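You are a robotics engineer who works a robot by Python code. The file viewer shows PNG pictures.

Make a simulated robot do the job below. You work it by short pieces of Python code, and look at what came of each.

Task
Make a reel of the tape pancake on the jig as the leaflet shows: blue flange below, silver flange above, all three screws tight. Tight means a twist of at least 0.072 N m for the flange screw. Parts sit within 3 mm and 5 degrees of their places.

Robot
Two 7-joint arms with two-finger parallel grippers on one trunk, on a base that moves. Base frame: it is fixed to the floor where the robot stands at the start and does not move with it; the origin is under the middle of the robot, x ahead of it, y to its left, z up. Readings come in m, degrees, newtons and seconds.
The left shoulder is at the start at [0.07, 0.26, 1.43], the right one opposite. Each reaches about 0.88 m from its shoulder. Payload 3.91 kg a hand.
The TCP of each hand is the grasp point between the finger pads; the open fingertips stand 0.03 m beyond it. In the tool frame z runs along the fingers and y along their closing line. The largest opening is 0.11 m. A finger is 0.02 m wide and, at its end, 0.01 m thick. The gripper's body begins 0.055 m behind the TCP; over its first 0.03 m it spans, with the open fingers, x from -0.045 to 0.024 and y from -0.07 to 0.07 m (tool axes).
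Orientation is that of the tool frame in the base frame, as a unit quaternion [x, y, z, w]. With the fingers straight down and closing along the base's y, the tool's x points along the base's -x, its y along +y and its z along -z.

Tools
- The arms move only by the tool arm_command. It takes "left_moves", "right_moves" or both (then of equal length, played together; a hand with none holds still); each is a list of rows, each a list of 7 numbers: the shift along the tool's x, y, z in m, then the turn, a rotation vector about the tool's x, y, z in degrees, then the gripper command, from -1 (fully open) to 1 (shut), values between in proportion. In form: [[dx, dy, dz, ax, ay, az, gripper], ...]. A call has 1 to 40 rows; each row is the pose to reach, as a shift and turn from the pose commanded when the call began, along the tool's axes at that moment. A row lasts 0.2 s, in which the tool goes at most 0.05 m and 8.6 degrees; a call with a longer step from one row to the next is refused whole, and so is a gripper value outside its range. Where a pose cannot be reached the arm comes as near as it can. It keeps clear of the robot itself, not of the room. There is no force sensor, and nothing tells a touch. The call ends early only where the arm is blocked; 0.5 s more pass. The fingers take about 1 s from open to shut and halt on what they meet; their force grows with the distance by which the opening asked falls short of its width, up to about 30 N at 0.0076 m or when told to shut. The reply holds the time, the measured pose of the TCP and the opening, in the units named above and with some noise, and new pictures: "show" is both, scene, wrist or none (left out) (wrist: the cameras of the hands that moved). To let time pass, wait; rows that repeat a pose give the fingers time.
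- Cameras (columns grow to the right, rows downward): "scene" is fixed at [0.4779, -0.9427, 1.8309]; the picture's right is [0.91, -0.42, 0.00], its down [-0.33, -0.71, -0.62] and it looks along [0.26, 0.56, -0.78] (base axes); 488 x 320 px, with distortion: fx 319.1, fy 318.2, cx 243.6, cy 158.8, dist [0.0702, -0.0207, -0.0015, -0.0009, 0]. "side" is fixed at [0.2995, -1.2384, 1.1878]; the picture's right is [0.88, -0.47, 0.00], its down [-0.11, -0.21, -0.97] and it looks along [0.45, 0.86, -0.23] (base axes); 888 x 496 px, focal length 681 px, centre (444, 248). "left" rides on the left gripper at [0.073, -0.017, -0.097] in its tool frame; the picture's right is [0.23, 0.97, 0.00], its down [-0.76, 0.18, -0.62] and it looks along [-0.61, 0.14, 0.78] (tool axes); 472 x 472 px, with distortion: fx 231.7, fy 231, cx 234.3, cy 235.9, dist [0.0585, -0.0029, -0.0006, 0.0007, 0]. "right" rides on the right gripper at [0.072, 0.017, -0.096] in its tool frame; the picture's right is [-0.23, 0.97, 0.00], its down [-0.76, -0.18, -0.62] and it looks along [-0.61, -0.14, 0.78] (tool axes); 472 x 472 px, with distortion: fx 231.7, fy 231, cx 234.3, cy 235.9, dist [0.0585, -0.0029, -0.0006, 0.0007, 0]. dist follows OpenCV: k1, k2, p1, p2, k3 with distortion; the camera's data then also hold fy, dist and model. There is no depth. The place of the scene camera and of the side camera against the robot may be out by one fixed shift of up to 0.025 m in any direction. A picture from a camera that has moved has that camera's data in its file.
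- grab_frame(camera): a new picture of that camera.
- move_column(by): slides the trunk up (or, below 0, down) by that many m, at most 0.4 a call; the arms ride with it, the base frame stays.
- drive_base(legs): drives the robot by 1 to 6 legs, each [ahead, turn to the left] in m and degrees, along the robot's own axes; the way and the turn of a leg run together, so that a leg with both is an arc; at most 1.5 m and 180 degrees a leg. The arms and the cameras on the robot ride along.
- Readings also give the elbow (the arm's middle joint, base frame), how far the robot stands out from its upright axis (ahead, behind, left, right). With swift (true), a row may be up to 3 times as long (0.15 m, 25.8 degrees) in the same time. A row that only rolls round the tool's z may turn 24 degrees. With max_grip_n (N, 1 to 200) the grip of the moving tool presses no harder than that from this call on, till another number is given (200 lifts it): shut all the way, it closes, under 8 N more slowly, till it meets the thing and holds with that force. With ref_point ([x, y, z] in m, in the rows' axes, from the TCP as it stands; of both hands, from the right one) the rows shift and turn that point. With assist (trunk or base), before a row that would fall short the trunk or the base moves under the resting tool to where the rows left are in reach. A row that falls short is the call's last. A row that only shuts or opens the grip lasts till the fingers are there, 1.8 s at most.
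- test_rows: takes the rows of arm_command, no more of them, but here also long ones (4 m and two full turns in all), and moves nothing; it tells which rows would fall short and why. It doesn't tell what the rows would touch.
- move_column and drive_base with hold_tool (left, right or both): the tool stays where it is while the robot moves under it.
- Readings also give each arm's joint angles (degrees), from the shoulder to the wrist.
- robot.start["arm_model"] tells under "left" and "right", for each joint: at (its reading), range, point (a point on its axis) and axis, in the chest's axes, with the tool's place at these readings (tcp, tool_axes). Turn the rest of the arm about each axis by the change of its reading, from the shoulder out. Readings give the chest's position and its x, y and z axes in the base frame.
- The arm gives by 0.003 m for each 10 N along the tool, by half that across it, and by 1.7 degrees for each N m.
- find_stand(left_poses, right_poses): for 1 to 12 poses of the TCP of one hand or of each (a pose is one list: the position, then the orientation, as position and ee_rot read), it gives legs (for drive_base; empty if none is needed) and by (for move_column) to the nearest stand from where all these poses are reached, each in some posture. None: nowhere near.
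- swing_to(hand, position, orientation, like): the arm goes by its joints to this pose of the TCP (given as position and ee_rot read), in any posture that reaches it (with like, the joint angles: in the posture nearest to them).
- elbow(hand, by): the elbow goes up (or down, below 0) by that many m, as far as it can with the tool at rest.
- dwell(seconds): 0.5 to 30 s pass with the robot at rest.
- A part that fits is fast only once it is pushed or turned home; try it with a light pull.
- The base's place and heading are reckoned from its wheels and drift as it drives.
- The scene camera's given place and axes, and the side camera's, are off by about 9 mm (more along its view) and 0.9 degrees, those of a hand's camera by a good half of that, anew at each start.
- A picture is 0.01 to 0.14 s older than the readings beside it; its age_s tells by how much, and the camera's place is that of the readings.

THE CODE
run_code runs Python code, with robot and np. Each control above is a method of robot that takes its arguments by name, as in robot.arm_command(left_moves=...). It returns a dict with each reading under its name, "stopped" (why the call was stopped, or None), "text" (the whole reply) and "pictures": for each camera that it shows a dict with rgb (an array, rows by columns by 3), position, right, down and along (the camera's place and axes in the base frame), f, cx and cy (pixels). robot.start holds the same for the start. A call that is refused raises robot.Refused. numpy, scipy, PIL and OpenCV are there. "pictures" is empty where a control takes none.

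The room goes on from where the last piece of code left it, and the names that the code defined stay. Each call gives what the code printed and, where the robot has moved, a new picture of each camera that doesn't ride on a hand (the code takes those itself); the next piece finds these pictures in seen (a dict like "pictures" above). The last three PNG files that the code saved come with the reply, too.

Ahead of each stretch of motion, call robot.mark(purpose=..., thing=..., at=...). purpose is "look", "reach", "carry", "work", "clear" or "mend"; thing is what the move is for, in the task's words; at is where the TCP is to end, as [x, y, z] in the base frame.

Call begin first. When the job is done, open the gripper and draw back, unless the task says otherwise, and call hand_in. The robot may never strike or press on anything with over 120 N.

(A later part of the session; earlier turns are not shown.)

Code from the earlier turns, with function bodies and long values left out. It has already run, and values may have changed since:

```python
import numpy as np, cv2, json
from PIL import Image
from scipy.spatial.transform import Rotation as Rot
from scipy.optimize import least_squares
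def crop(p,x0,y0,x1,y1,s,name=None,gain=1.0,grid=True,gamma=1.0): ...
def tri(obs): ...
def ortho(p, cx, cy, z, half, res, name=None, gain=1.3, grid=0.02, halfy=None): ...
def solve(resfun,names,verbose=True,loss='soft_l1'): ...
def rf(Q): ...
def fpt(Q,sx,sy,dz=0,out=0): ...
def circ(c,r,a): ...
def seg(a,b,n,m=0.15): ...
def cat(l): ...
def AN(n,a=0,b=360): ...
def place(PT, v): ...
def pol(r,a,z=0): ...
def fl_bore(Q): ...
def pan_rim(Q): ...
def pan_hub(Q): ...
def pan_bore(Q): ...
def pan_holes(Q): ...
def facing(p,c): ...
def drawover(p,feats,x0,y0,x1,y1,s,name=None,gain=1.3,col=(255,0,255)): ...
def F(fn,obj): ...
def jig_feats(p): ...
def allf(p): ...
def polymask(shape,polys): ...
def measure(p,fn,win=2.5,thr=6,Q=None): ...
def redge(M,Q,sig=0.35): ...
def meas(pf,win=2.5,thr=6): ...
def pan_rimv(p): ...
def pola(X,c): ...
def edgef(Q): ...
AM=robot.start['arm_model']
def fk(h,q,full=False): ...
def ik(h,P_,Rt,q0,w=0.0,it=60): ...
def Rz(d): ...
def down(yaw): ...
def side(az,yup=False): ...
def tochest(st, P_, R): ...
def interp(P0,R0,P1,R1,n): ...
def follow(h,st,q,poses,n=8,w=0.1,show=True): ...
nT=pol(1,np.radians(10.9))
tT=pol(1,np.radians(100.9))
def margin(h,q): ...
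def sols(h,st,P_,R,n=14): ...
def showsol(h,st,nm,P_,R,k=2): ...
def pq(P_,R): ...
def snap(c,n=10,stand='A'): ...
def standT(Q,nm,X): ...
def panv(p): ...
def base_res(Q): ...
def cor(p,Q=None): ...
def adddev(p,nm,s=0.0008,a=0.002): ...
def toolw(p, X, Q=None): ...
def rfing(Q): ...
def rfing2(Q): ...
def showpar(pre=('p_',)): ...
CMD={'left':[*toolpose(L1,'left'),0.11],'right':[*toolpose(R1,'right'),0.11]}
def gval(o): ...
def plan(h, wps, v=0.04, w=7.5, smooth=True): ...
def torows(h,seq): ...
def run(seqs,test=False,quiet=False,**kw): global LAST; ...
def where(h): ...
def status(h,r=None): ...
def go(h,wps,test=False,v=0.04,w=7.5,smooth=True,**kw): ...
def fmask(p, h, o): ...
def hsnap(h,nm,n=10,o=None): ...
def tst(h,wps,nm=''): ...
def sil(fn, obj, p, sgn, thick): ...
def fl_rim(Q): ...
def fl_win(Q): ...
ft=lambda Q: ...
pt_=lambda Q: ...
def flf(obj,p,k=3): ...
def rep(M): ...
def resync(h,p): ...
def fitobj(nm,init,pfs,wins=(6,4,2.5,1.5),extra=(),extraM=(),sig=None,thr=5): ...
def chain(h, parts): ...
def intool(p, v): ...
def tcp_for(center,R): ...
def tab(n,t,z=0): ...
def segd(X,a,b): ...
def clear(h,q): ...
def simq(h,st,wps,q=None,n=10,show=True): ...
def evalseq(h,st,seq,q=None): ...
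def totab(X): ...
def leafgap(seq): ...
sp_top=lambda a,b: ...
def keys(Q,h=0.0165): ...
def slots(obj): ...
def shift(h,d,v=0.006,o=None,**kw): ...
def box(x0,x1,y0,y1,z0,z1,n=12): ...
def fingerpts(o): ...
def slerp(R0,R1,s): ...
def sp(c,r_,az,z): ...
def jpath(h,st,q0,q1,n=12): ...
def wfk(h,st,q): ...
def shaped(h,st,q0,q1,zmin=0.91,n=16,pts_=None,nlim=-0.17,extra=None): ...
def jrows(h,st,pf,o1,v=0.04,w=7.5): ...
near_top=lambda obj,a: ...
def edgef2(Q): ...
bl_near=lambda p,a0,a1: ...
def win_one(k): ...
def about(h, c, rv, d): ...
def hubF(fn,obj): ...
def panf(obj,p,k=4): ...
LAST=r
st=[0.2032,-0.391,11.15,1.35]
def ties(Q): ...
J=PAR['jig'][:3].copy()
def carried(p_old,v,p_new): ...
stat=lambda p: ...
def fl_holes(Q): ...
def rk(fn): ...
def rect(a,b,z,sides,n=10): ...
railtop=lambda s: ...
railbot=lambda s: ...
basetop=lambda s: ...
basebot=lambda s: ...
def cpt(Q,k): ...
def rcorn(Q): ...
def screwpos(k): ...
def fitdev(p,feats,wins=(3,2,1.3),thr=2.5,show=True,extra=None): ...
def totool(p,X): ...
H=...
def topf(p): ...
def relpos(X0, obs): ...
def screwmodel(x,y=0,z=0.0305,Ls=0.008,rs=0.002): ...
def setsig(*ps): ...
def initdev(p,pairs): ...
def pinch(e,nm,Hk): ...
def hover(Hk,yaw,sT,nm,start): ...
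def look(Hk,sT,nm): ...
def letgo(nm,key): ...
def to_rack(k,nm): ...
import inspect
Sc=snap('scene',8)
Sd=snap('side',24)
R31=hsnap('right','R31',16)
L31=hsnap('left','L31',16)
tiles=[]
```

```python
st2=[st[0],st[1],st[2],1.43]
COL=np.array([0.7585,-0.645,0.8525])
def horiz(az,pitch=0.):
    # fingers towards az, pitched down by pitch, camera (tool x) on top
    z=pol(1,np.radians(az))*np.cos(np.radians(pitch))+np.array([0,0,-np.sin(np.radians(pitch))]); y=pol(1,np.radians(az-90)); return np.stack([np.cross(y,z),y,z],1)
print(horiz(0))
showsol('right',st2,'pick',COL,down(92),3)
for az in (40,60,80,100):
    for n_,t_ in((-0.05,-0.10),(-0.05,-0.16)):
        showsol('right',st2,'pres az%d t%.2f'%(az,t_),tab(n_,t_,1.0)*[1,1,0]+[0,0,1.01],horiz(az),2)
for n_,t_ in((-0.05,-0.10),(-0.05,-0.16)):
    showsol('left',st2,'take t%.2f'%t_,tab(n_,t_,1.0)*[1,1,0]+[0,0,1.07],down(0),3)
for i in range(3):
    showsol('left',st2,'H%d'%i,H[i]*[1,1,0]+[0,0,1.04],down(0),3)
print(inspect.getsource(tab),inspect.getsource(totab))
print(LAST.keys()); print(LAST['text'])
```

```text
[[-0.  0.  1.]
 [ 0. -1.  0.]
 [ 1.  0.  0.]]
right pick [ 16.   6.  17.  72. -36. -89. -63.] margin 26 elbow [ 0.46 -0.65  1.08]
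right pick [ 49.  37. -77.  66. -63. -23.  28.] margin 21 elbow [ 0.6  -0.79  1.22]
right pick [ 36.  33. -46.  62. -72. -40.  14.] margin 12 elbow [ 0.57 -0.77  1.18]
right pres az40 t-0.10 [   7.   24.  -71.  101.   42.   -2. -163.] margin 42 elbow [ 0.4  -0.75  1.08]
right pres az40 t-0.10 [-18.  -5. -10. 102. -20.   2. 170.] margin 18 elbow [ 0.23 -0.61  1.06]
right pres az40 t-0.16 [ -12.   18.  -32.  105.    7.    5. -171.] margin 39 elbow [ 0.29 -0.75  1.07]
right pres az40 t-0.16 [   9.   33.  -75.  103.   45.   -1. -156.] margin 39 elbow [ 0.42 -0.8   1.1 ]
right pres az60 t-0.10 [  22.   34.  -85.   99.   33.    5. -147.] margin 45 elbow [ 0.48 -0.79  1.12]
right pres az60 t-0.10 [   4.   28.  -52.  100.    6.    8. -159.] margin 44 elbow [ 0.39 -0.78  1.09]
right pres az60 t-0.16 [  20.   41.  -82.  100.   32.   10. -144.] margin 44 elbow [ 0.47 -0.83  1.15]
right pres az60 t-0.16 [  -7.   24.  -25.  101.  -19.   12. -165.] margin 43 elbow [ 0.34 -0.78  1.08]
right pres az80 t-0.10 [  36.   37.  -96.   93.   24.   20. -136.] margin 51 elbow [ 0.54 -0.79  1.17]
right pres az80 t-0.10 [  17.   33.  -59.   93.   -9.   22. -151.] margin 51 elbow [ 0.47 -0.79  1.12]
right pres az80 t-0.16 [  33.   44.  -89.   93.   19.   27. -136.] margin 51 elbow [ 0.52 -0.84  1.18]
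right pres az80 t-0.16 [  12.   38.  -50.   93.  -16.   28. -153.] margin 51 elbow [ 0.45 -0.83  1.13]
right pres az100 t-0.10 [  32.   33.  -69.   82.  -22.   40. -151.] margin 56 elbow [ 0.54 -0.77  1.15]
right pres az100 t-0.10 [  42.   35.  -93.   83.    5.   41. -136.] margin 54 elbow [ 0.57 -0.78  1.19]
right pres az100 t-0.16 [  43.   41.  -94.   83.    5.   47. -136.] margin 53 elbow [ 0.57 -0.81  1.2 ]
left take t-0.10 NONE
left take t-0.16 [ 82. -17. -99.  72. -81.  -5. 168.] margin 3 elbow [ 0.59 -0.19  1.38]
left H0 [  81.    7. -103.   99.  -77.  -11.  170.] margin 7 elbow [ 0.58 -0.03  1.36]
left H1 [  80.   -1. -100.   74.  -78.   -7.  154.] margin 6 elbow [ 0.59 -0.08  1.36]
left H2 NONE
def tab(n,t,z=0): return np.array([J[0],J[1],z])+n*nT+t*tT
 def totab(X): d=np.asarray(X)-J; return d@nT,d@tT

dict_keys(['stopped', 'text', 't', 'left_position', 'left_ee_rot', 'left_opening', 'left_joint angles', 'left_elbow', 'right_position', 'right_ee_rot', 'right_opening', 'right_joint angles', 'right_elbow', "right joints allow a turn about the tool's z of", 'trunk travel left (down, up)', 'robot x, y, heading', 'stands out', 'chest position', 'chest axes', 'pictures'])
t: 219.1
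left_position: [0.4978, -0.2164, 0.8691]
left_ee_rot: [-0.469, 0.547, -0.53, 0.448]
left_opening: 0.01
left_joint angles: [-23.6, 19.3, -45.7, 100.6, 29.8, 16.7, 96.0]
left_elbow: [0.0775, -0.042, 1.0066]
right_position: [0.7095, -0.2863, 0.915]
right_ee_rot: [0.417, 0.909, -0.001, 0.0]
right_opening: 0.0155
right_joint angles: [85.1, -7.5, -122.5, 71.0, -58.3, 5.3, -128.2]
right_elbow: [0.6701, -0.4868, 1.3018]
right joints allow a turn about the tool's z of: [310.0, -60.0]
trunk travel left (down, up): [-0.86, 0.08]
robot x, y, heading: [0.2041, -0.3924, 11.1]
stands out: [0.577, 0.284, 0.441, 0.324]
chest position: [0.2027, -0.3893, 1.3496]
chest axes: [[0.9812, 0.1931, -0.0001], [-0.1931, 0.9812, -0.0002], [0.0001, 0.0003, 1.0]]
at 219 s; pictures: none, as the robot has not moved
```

```python
def scan(h,st,P_,R,q0,j=2,vals=range(-145,60,15)):
    P1,R1=tochest(st,P_,R); rg=np.array(AM[h]['range'])
    for v in vals:
        def f(x):
            q=np.insert(x,j,v); p,Rr=fk(h,q)
            return np.r_[p-P1,0.3*(Rr[:,2]-R1[:,2]),1e-5*x[-1]]
        x0=np.delete(np.array(q0,float),j); x0[-1]=0
        s=least_squares(f,x0,x_scale=20); q=np.insert(s.x,j,v); q0=q
        el=Rz(st[2])@fk(h,q,True)[2][3]+[st[0],st[1],st[3]]
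        cl=np.min([clear(h,np.r_[q[:6],a]) for a in range(-170,171,20)],0)
        Rw=wfk(h,st,q)[1]; yaw=np.degrees(np.arctan2(-Rw[1,0],-Rw[0,0]))
        print('  ',np.round(q),'err %.4f'%np.linalg.norm(s.fun),'margin %.0f'%margin(h,q)[:6].min(),'clear',np.round(cl,3),'elbow',np.round(el,2),'yaw at q7=0: %.0f'%yaw)
for nm,P_ in [('H0',H[0]*[1,1,0]+[0,0,1.04]),('H1',H[1]*[1,1,0]+[0,0,1.04]),('H2',H[2]*[1,1,0]+[0,0,1.04]),('take',tab(-0.05,-0.10,1.07))]:
    print(nm); scan('left',st2,P_,down(0),[95,0,-140,80,-60,10,0],vals=range(-145,30,15))
```

```text
H0
   [ 105.   -9. -145.  104.  -31.    4.   -0.] err 0.0000 margin 2 clear [0.178 0.17 ] elbow [ 0.59 -0.13  1.5 ] yaw at q7=0: 174
   [  97.   -1. -130.  102.  -49.   -1.   -0.] err 0.0000 margin 17 clear [0.18  0.171] elbow [ 0.6  -0.08  1.46] yaw at q7=0: -179
   [  88.    5. -115.  100.  -66.   -6.   -0.] err 0.0000 margin 18 clear [0.177 0.168] elbow [ 0.59 -0.05  1.41] yaw at q7=0: -174
   [  79.    8. -100.   98.  -80.  -13.    0.] err 0.0000 margin 4 clear [0.172 0.164] elbow [ 0.58 -0.03  1.35] yaw at q7=0: -169
   [ 69.   8. -85.  95. -94. -20.  -0.] err 0.0000 margin -10 clear [0.154 0.154] elbow [ 0.57 -0.03  1.3 ] yaw at q7=0: -166
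   [  60.    6.  -70.   92. -108.  -29.    0.] err 0.0000 margin -24 clear [0.131 0.133] elbow [ 0.55 -0.05  1.25] yaw at q7=0: -165
   [  52.    1.  -55.   89. -123.  -39.    0.] err 0.0000 margin -39 clear [0.102 0.108] elbow [ 0.53 -0.08  1.21] yaw at q7=0: -166
   [  45.   -6.  -40.   84. -142.  -49.   -0.] err 0.0000 margin -58 clear [0.073 0.08 ] elbow [ 0.51 -0.13  1.18] yaw at q7=0: -173
   [  40.  -17.  -25.   79. -173.  -58.   -0.] err 0.0000 margin -89 clear [0.053 0.06 ] elbow [ 0.49 -0.19  1.17] yaw at q7=0: 168
   [  35.  -30.  -10.   82. -210.  -53.    0.] err 0.0000 margin -126 clear [0.066 0.072] elbow [ 0.47 -0.27  1.18] yaw at q7=0: 141
   [  33.  -40.    5.   88. -232.  -42.   -0.] err 0.0000 margin -148 clear [0.094 0.1  ] elbow [ 0.45 -0.32  1.2 ] yaw at q7=0: 131
   [  35.  -49.   20.   91. -247.  -32.    0.] err 0.0000 margin -163 clear [0.122 0.125] elbow [ 0.44 -0.36  1.24] yaw at q7=0: 129
H1
   [ 102.  -14. -145.   84.  -33.   17.    0.] err 0.0000 margin 2 clear [0.168 0.161] elbow [ 0.6  -0.16  1.48] yaw at q7=0: -179
   [  95.   -7. -130.   81.  -50.   11.    0.] err 0.0000 margin 16 clear [0.173 0.165] elbow [ 0.6  -0.12  1.45] yaw at q7=0: -169
   [  88.   -3. -115.   78.  -65.    3.   -0.] err 0.0000 margin 19 clear [0.179 0.17 ] elbow [ 0.6 -0.1  1.4] yaw at q7=0: -161
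   [  80.   -1. -100.   74.  -78.   -7.    0.] err 0.0000 margin 6 clear [0.175 0.168] elbow [ 0.59 -0.08  1.36] yaw at q7=0: -154
   [ 72.  -0. -85.  70. -89. -18.   0.] err 0.0000 margin -5 clear [0.162 0.159] elbow [ 0.58 -0.09  1.32] yaw at q7=0: -149
   [ 65.  -2. -70.  66. -99. -31.   0.] err 0.0000 margin -15 clear [0.145 0.145] elbow [ 0.57 -0.1   1.28] yaw at q7=0: -145
   [  60.   -5.  -55.   61. -108.  -44.   -0.] err 0.0000 margin -24 clear [0.127 0.129] elbow [ 0.56 -0.12  1.26] yaw at q7=0: -143
   [  55.  -10.  -40.   55. -118.  -59.   -0.] err 0.0000 margin -34 clear [0.11  0.112] elbow [ 0.55 -0.14  1.24] yaw at q7=0: -143
   [  54.  -16.  -25.   45. -131.  -75.   -0.] err 0.0000 margin -47 clear [0.099 0.099] elbow [ 0.55 -0.18  1.24] yaw at q7=0: -148
   [  58.  -22.  -10.   25. -148.  -95.    0.] err 0.0000 margin -64 clear [0.077 0.077] elbow [ 0.56 -0.2   1.27] yaw at q7=0: -161
   [  65.  -23.    5.    2. -146. -116.   -0.] err 0.0000 margin -62 clear [0.051 0.048] elbow [ 0.57 -0.2   1.31] yaw at q7=0: -157
   [  67.  -21.   20.  -10. -138. -132.    0.] err 0.0000 margin -54 clear [0.04  0.031] elbow [ 0.58 -0.18  1.32] yaw at q7=0: -146
H2
   [ 103.   -2. -145.   92.  -34.   11.    0.] err 0.0000 margin 2 clear [0.173 0.165] elbow [ 0.59 -0.08  1.49] yaw at q7=0: -173
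   [  96.    5. -130.   91.  -50.    6.    0.] err 0.0000 margin 17 clear [0.177 0.168] elbow [ 0.59 -0.04  1.45] yaw at q7=0: -165
   [  88.    9. -115.   88.  -65.   -1.    0.] err 0.0000 margin 19 clear [0.18  0.171] elbow [ 0.59 -0.02  1.41] yaw at q7=0: -158
   [  80.   12. -100.   85.  -77.   -8.   -0.] err 0.0000 margin 7 clear [0.175 0.167] elbow [ 0.58 -0.01  1.36] yaw at q7=0: -153
   [ 72.  12. -85.  82. -89. -17.  -0.] err 0.0000 margin -5 clear [0.162 0.159] elbow [ 0.56 -0.01  1.32] yaw at q7=0: -148
   [  65.   10.  -70.   79. -100.  -27.    0.] err 0.0000 margin -16 clear [0.144 0.145] elbow [ 0.55 -0.02  1.28] yaw at q7=0: -146
   [  58.    6.  -55.   75. -111.  -39.    0.] err 0.0000 margin -27 clear [0.123 0.127] elbow [ 0.54 -0.04  1.24] yaw at q7=0: -144
   [  53.    1.  -40.   69. -124.  -51.    0.] err 0.0000 margin -40 clear [0.103 0.107] elbow [ 0.53 -0.07  1.22] yaw at q7=0: -146
   [  50.   -7.  -25.   62. -143.  -65.    0.] err 0.0000 margin -59 clear [0.086 0.09 ] elbow [ 0.53 -0.12  1.21] yaw at q7=0: -155
   [  49.  -20.  -10.   54. -198.  -74.   -0.] err 0.0000 margin -114 clear [0.084 0.085] elbow [ 0.53 -0.2   1.22] yaw at q7=0: 152
   [  44.  -29.    5.   66. -228.  -57.   -0.] err 0.0000 margin -144 clear [0.094 0.098] elbow [ 0.51 -0.25  1.21] yaw at q7=0: 130
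   [  45.  -36.   20.   72. -243.  -44.   -0.] err 0.0000 margin -159 clear [0.114 0.117] elbow [ 0.5  -0.29  1.23] yaw at q7=0: 126
take
   [ 111.  -24. -145.   94.  -25.   15.    0.] err 0.0000 margin -1 clear [0.17  0.162] elbow [ 0.57 -0.23  1.53] yaw at q7=0: 163
   [ 103.  -16. -130.   92.  -46.   11.   -0.] err 0.0000 margin 7 clear [0.173 0.166] elbow [ 0.59 -0.18  1.49] yaw at q7=0: 173
   [  93.  -10. -115.   89.  -65.    3.    0.] err 0.0000 margin 13 clear [0.179 0.17 ] elbow [ 0.6  -0.15  1.44] yaw at q7=0: -179
   [  83.   -8. -100.   86.  -80.   -6.    0.] err 0.0000 margin 4 clear [0.173 0.168] elbow [ 0.6  -0.13  1.38] yaw at q7=0: -172
   [ 73.  -7. -85.  82. -95. -18.  -0.] err 0.0000 margin -11 clear [0.154 0.153] elbow [ 0.59 -0.13  1.32] yaw at q7=0: -168
   [  64.   -9.  -70.   78. -108.  -30.   -0.] err 0.0000 margin -24 clear [0.13  0.133] elbow [ 0.57 -0.15  1.28] yaw at q7=0: -166
   [  57.  -14.  -55.   72. -123.  -44.   -0.] err 0.0000 margin -39 clear [0.104 0.109] elbow [ 0.55 -0.18  1.25] yaw at q7=0: -168
   [  51.  -21.  -40.   65. -142.  -58.   -0.] err 0.0000 margin -58 clear [0.082 0.087] elbow [ 0.53 -0.22  1.23] yaw at q7=0: -176
   [  47.  -32.  -25.   55. -184.  -70.   -0.] err 0.0000 margin -100 clear [0.075 0.078] elbow [ 0.51 -0.28  1.24] yaw at q7=0: 148
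   [  38.  -43.  -10.   67. -226.  -53.    0.] err 0.0000 margin -142 clear [0.089 0.093] elbow [ 0.46 -0.34  1.23] yaw at q7=0: 115
   [  35.  -52.    5.   74. -242.  -39.   -0.] err 0.0000 margin -158 clear [0.113 0.117] elbow [ 0.44 -0.38  1.26] yaw at q7=0: 109
   [  37.  -59.   20.   78. -254.  -28.    0.] err 0.0000 margin -170 clear [0.134 0.136] elbow [ 0.43 -0.41  1.29] yaw at q7=0: 109
at 219 s; pictures: none, as the robot has not moved
```

```python
robot.mark(purpose='clear',thing='screws',at=[0.7088,-0.2872,0.9947])
r=robot.move_column(by=0.08); LAST=r
print(r['text'])
dz=r['chest position'][2]-1.35
for h in ('left','right'):
    CMD[h][0]=CMD[h][0]+[0,0,0.08]; status(h,r)
st[3]=1.43
PRE=np.array([0.7585,-0.645,0.925])
P0=CMD['right'][0]
def yawwps(P0,P1,y0,y1,o0,o1,n,ease=lambda s:s):
    return [(P0+(P1-P0)*ease(s),down(y0+(y1-y0)*s),o0+(o1-o0)*s) for s in np.linspace(0,1,n+1)[1:]]
wps=yawwps(P0,PRE,310.9,92,0.016,0.055,3)
seq=plan('right',wps,w=8.2)
print(len(seq)); e=evalseq('right',st,seq); print(e[:3],np.round(e[3][::4]))
run({'right':seq},test=True);
```

```text
t: 220.7
left_position: [0.5001, -0.2161, 0.9484]
left_ee_rot: [-0.469, 0.547, -0.53, 0.448]
left_opening: 0.01
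left_joint angles: [-23.6, 19.1, -45.5, 100.5, 29.6, 16.8, 96.0]
left_elbow: [0.0785, -0.0439, 1.0885]
right_position: [0.7081, -0.2881, 0.9939]
right_ee_rot: [0.416, 0.909, -0.002, -0.001]
right_opening: 0.0155
right_joint angles: [84.9, -7.5, -122.3, 70.9, -58.5, 5.1, -128.4]
right_elbow: [0.6676, -0.4876, 1.3803]
trunk travel left (down, up): [-0.94, 0.0]
robot x, y, heading: [0.2041, -0.3924, 11.1]
stands out: [0.577, 0.284, 0.44, 0.324]
chest position: [0.2024, -0.3896, 1.4281]
chest axes: [[0.9812, 0.1931, -0.0004], [-0.1931, 0.9812, -0.0002], [0.0003, 0.0002, 1.0]]
left t 220.7 at [ 0.4988 -0.2164  0.9481] read [ 0.5001 -0.2161  0.9484] off cmd mm [ 0.3 -0.4  0.4] deg [-0.06  0.3   0.3 ] open 0.01 q [-23.6, 19.1, -45.5, 100.5, 29.6, 16.8, 96.0] chest z 1.4281
right t 220.7 at [ 0.709  -0.2878  0.9944] read [ 0.7081 -0.2881  0.9939] off cmd mm [ 0.2 -0.6 -0.3] deg [-0.08  0.14 -0.12] open 0.0155 q [84.9, -7.5, -122.3, 70.9, -58.5, 5.1, -128.4] chest z 1.4281
29
(np.float64(3.0666858142782546e-07), np.float64(15.494001219761572), array([0.1686, 0.1615])) [[  85.   -7. -122.   71.  -59.    5. -127.]
 [  82.    2. -116.   77.  -62.   -2. -101.]
 [  78.   10. -111.   81.  -65.   -8.  -74.]
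 [  75.   19. -106.   84.  -67.  -12.  -47.]
 [  71.   26. -102.   85.  -68.  -15.  -22.]
 [  67.   33.  -97.   85.  -68.  -17.    2.]
 [  63.   39.  -92.   83.  -68.  -18.   26.]
 [  60.   43.  -88.   81.  -67.  -18.   43.]]
29 rows: right hand would fall short: row 24, 25, 26, 27, 28, 29 (row 24: joint 3, 7 at its end (1 is at the shoulder); short by 0.007 m and 145.0 degrees; another posture of the arm reaches the last pose; with assist the robot looks for a place from which the rows are in reach)
at 221 s; pictures: scene, side
```

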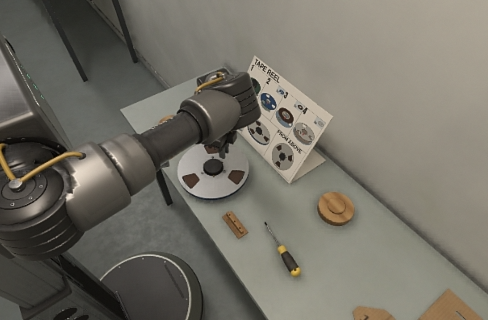

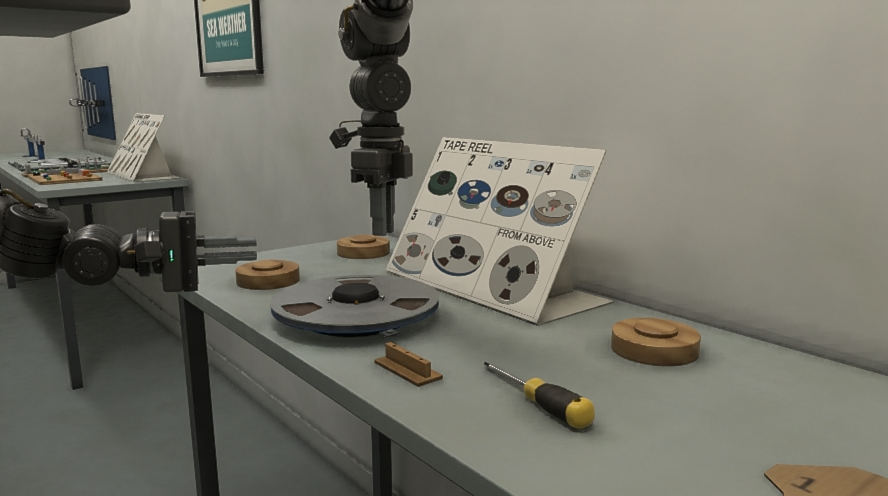

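```python
def torows(h,seq):
    P0,R0,_=CMD[h]; rows=[]; prev=np.zeros(3)
    for p,R,o in seq:
        rv=Rot.from_matrix(R0.T@R).as_rotvec(); a=np.linalg.norm(rv)
        u=rv/a if a>1e-6 else (prev/(np.linalg.norm(prev)+1e-12))
        c=[u*(a+2*np.pi*k) for k in(-1,0,1)]; rv=min(c,key=lambda x:np.linalg.norm(x-prev)); prev=rv
        rows.append([float(x) for x in np.r_[R0.T@(p-P0),np.degrees(rv),gval(o)]])
    return rows
r=run({'right':seq},test=True)
if 'short' not in r['text']:
    robot.mark(purpose='reach',thing='screwdriver',at=[0.7585,-0.645,0.8525])
    run({'right':seq})
    R32=hsnap('right','R32',16); crop(R32,0,0,472,472,3,'b.png',gain=1.3)
```

```text
29 rows: every row is in reach
right t 227.2 at [ 0.7591 -0.6447  0.9251] read [ 0.7611 -0.6447  0.9237] off cmd mm [0.6 0.3 0.1] deg [-0.01  0.05 -0.1 ] open 0.0545 q [59.5, 42.7, -86.7, 79.9, -68.0, -18.3, 42.2] chest z 1.4312
at 227 s; pictures: scene, side, b.png
```

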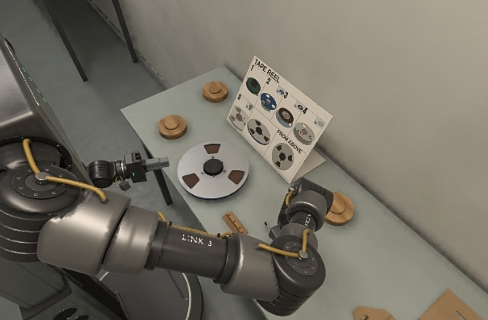

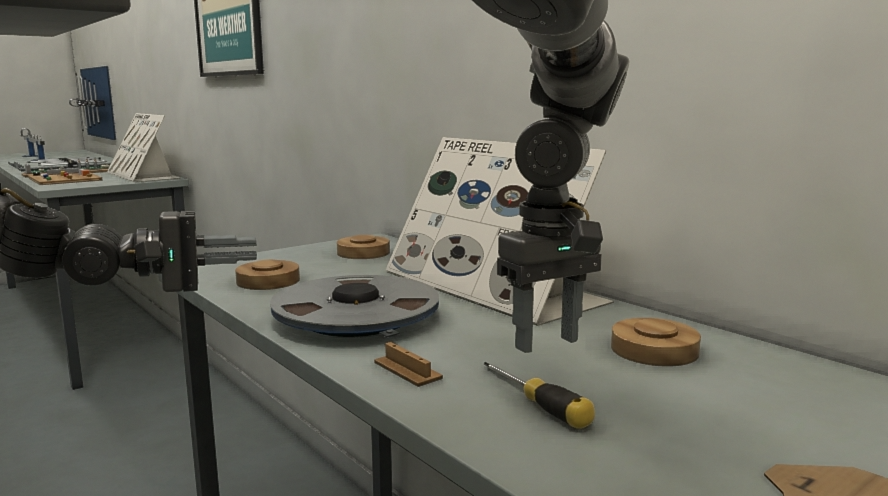

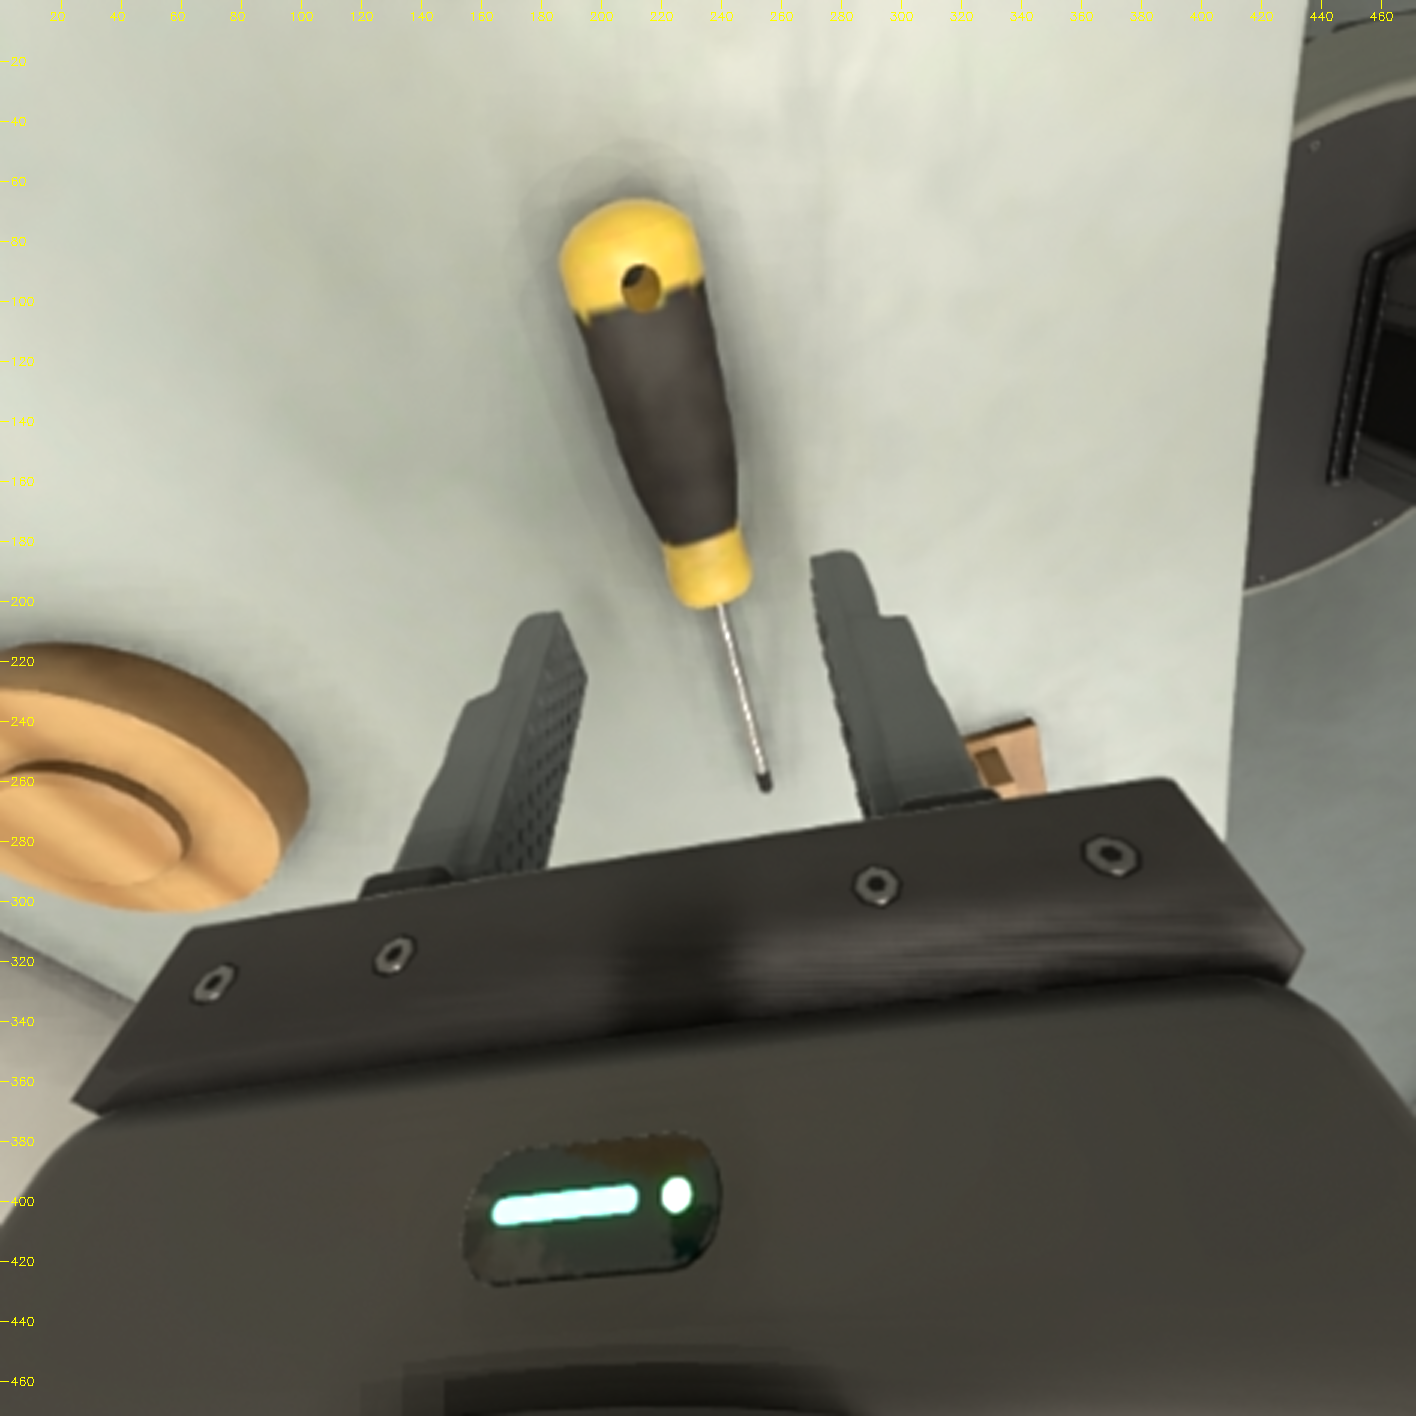

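```python
S32=snap('side',24)
crop(S32,475,350,605,440,12,'a.png',gain=1.4)
crop(R32,170,55,290,275,7,'b.png',gain=1.2)
```

```text
at 227 s; pictures: a.png, b.png
```

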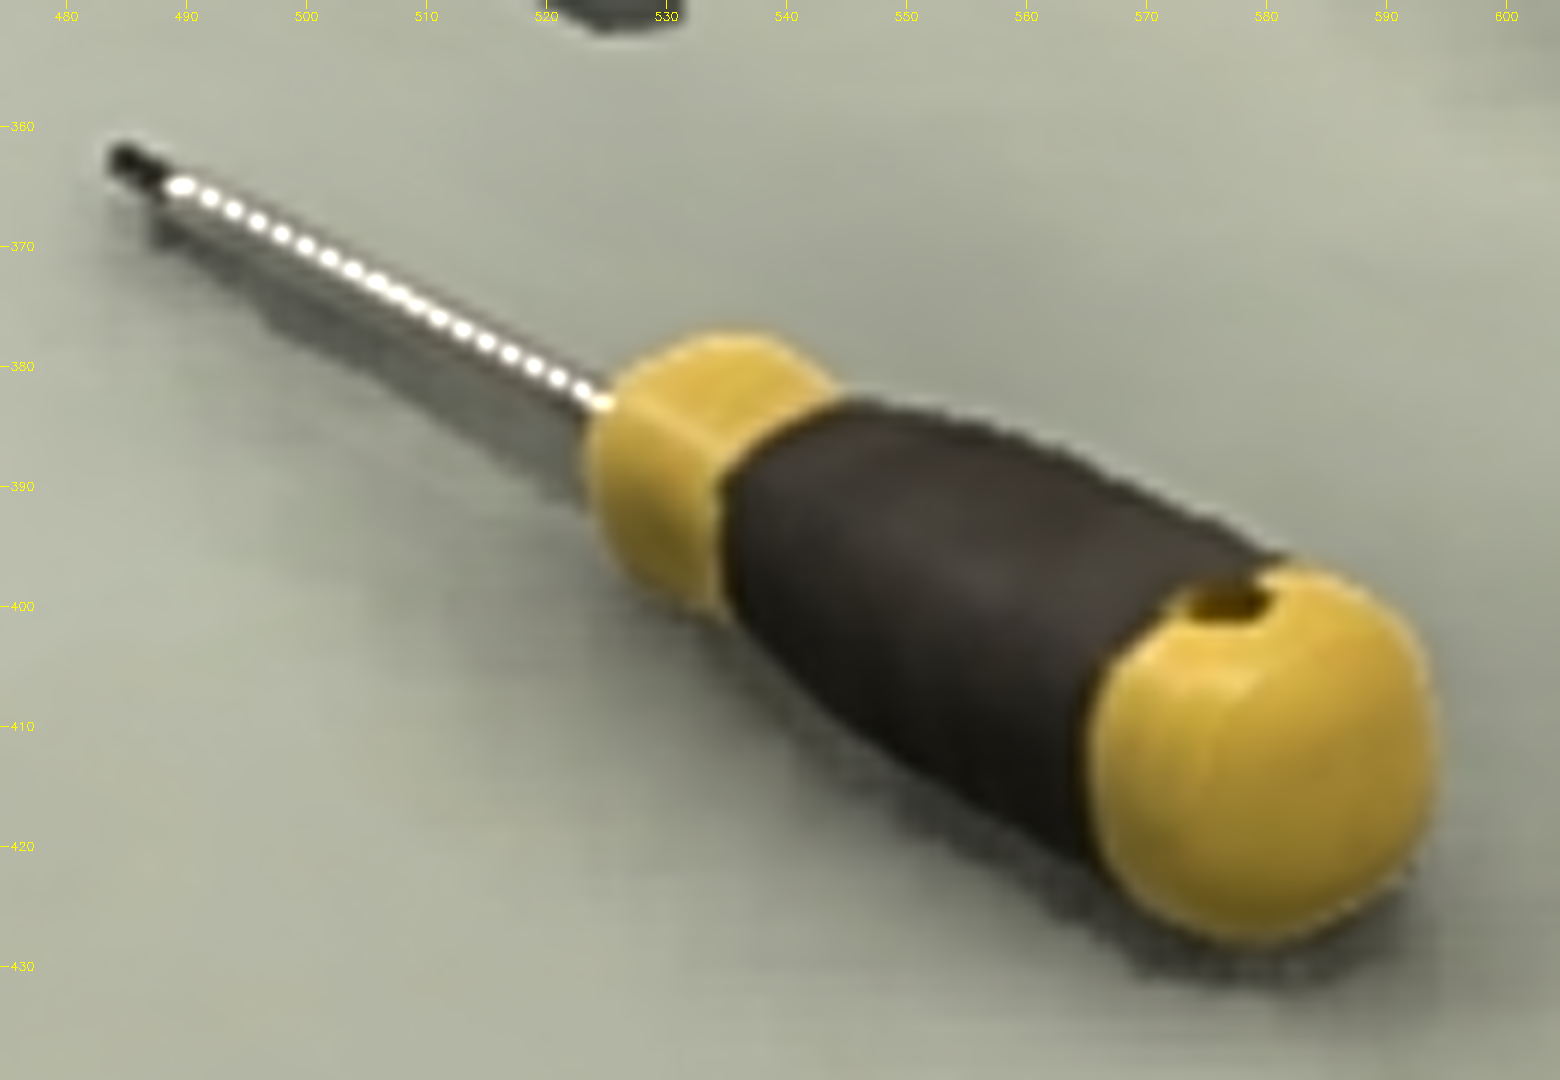

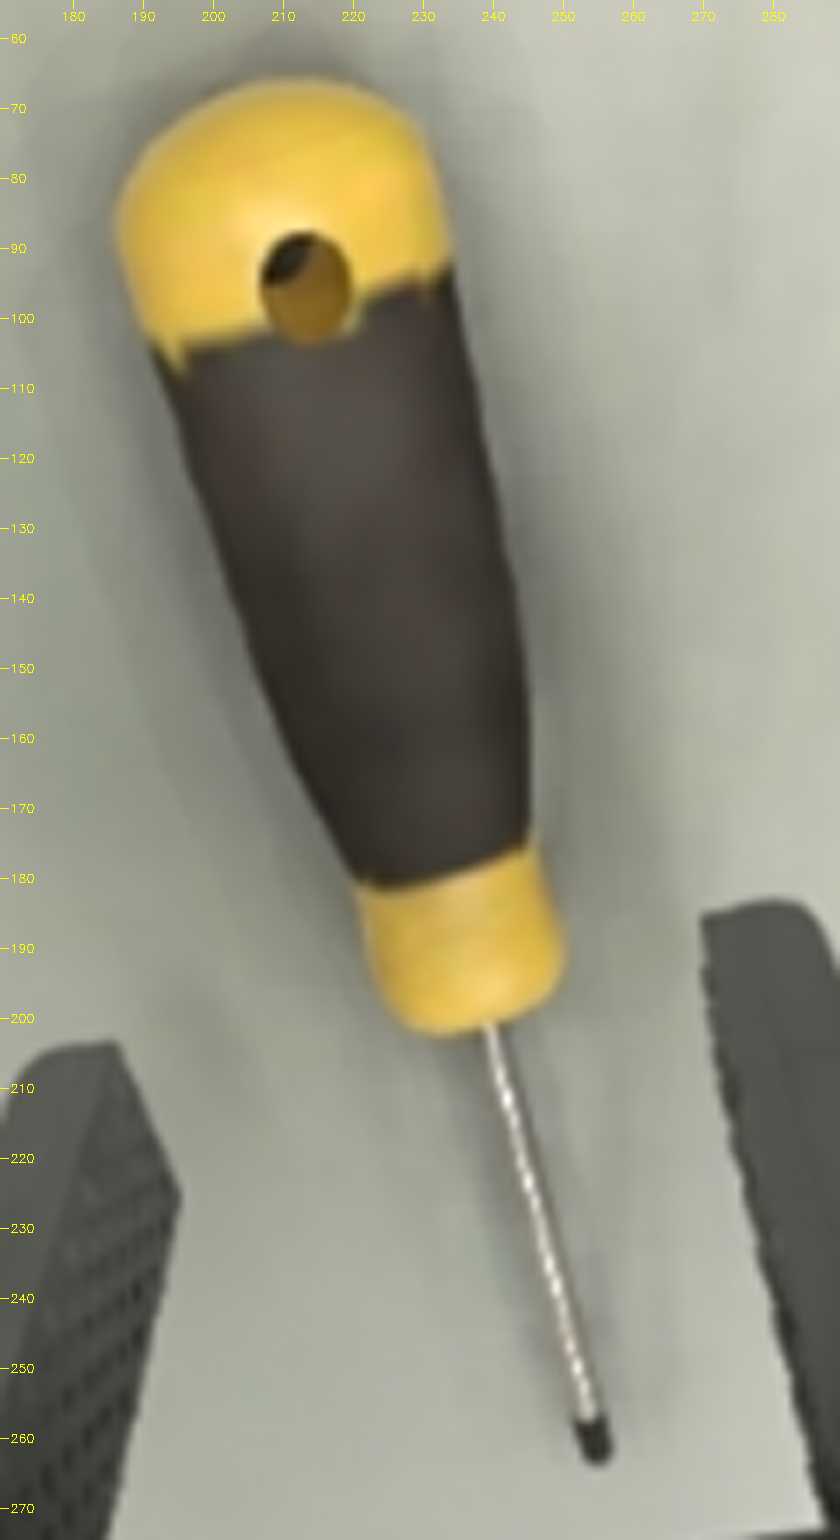

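```python
setsig(R32)
print('tip',tri([(cor(R32),(255.0,263.5)),(cor(S32),(483.8,362.2))]))
print('black',tri([(cor(R32),(253.8,257.2)),(cor(S32),(488.3,364.7))]))
print('hole',tri([(cor(R32),(213.3,95.8)),(cor(S32),(577,399.8))]))
print('end',tri([(cor(R32),(207.3,66.3)),(cor(S32),(584,414.5))]))
a=ortho(cor(R32),0.759,-0.625,0.8345,0.03,0.00012,'a.png',1.2,0.01,halfy=0.115)
print(toolw(R32,[0,0,0.]),cor(R32)['position'])
```

```text
tip (array([ 0.7554, -0.5146,  0.8252]), [array([0., 0.]), array([0., 0.])])
black (array([ 0.7552, -0.5266,  0.8261]), [array([0.1, 0.1]), array([0.1, 0. ])])
hole (array([ 0.7589, -0.7038,  0.8501]), [array([-0.9, -0.6]), array([-0.6, -0.1])])
end (array([ 0.7589, -0.7181,  0.839 ]), [array([0.6, 0.4]), array([0.4, 0. ])])
[ 0.7591 -0.6447  0.9251] [ 0.74   -0.7262  1.0306]
at 227 s; pictures: a.png
```

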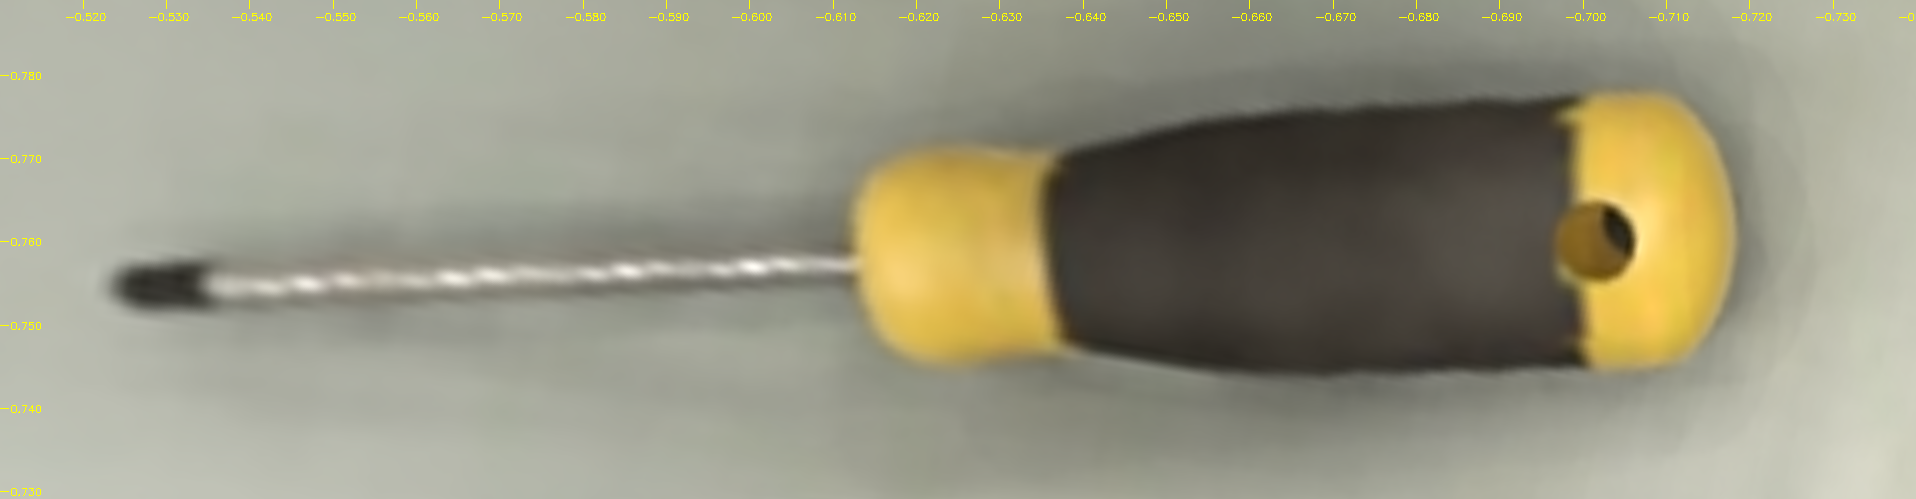

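```python
DTIP=np.array([0.7554,-0.5146,0.8248]); DU=np.r_[pol(1,np.radians(271.7))[:2]*np.cos(np.radians(3.8)),np.sin(np.radians(3.8))]  # tip -> handle
yv=down(91.7)[:,1]; RP=np.stack([DU,yv,np.cross(DU,yv)],1); print(RP,np.linalg.det(RP))
G=DTIP+DU*0.1187; PG=G-RP[:,2]*0.020; print(G,PG)
go('right',[(PG+[0,0,0.02],RP,0.042,0.025),(PG,RP,0.042,0.012)],max_grip_n=200)
R33=hsnap('right','R33',12); S33=snap('side',12)
crop(R33,100,0,360,300,4,'b.png',gain=1.2); crop(S33,475,330,615,440,9,'a.png',gain=1.4);
```

```text
[[ 0.0296 -0.9996  0.002 ]
 [-0.9974 -0.0297 -0.0662]
 [ 0.0663  0.     -0.9978]] 0.9999999999999999
[ 0.7589 -0.633   0.8327] [ 0.7589 -0.6317  0.8526]
right t 229.3 at [ 0.76   -0.6315  0.8532] read [ 0.7576 -0.6314  0.8518] off cmd mm [1.1 0.1 0.5] deg [0.13 0.12 0.03] open 0.0414 q [55.5, 34.2, -91.5, 66.0, -60.9, -19.8, 37.7] chest z 1.429
at 229 s; pictures: scene, side, b.png, a.png
```

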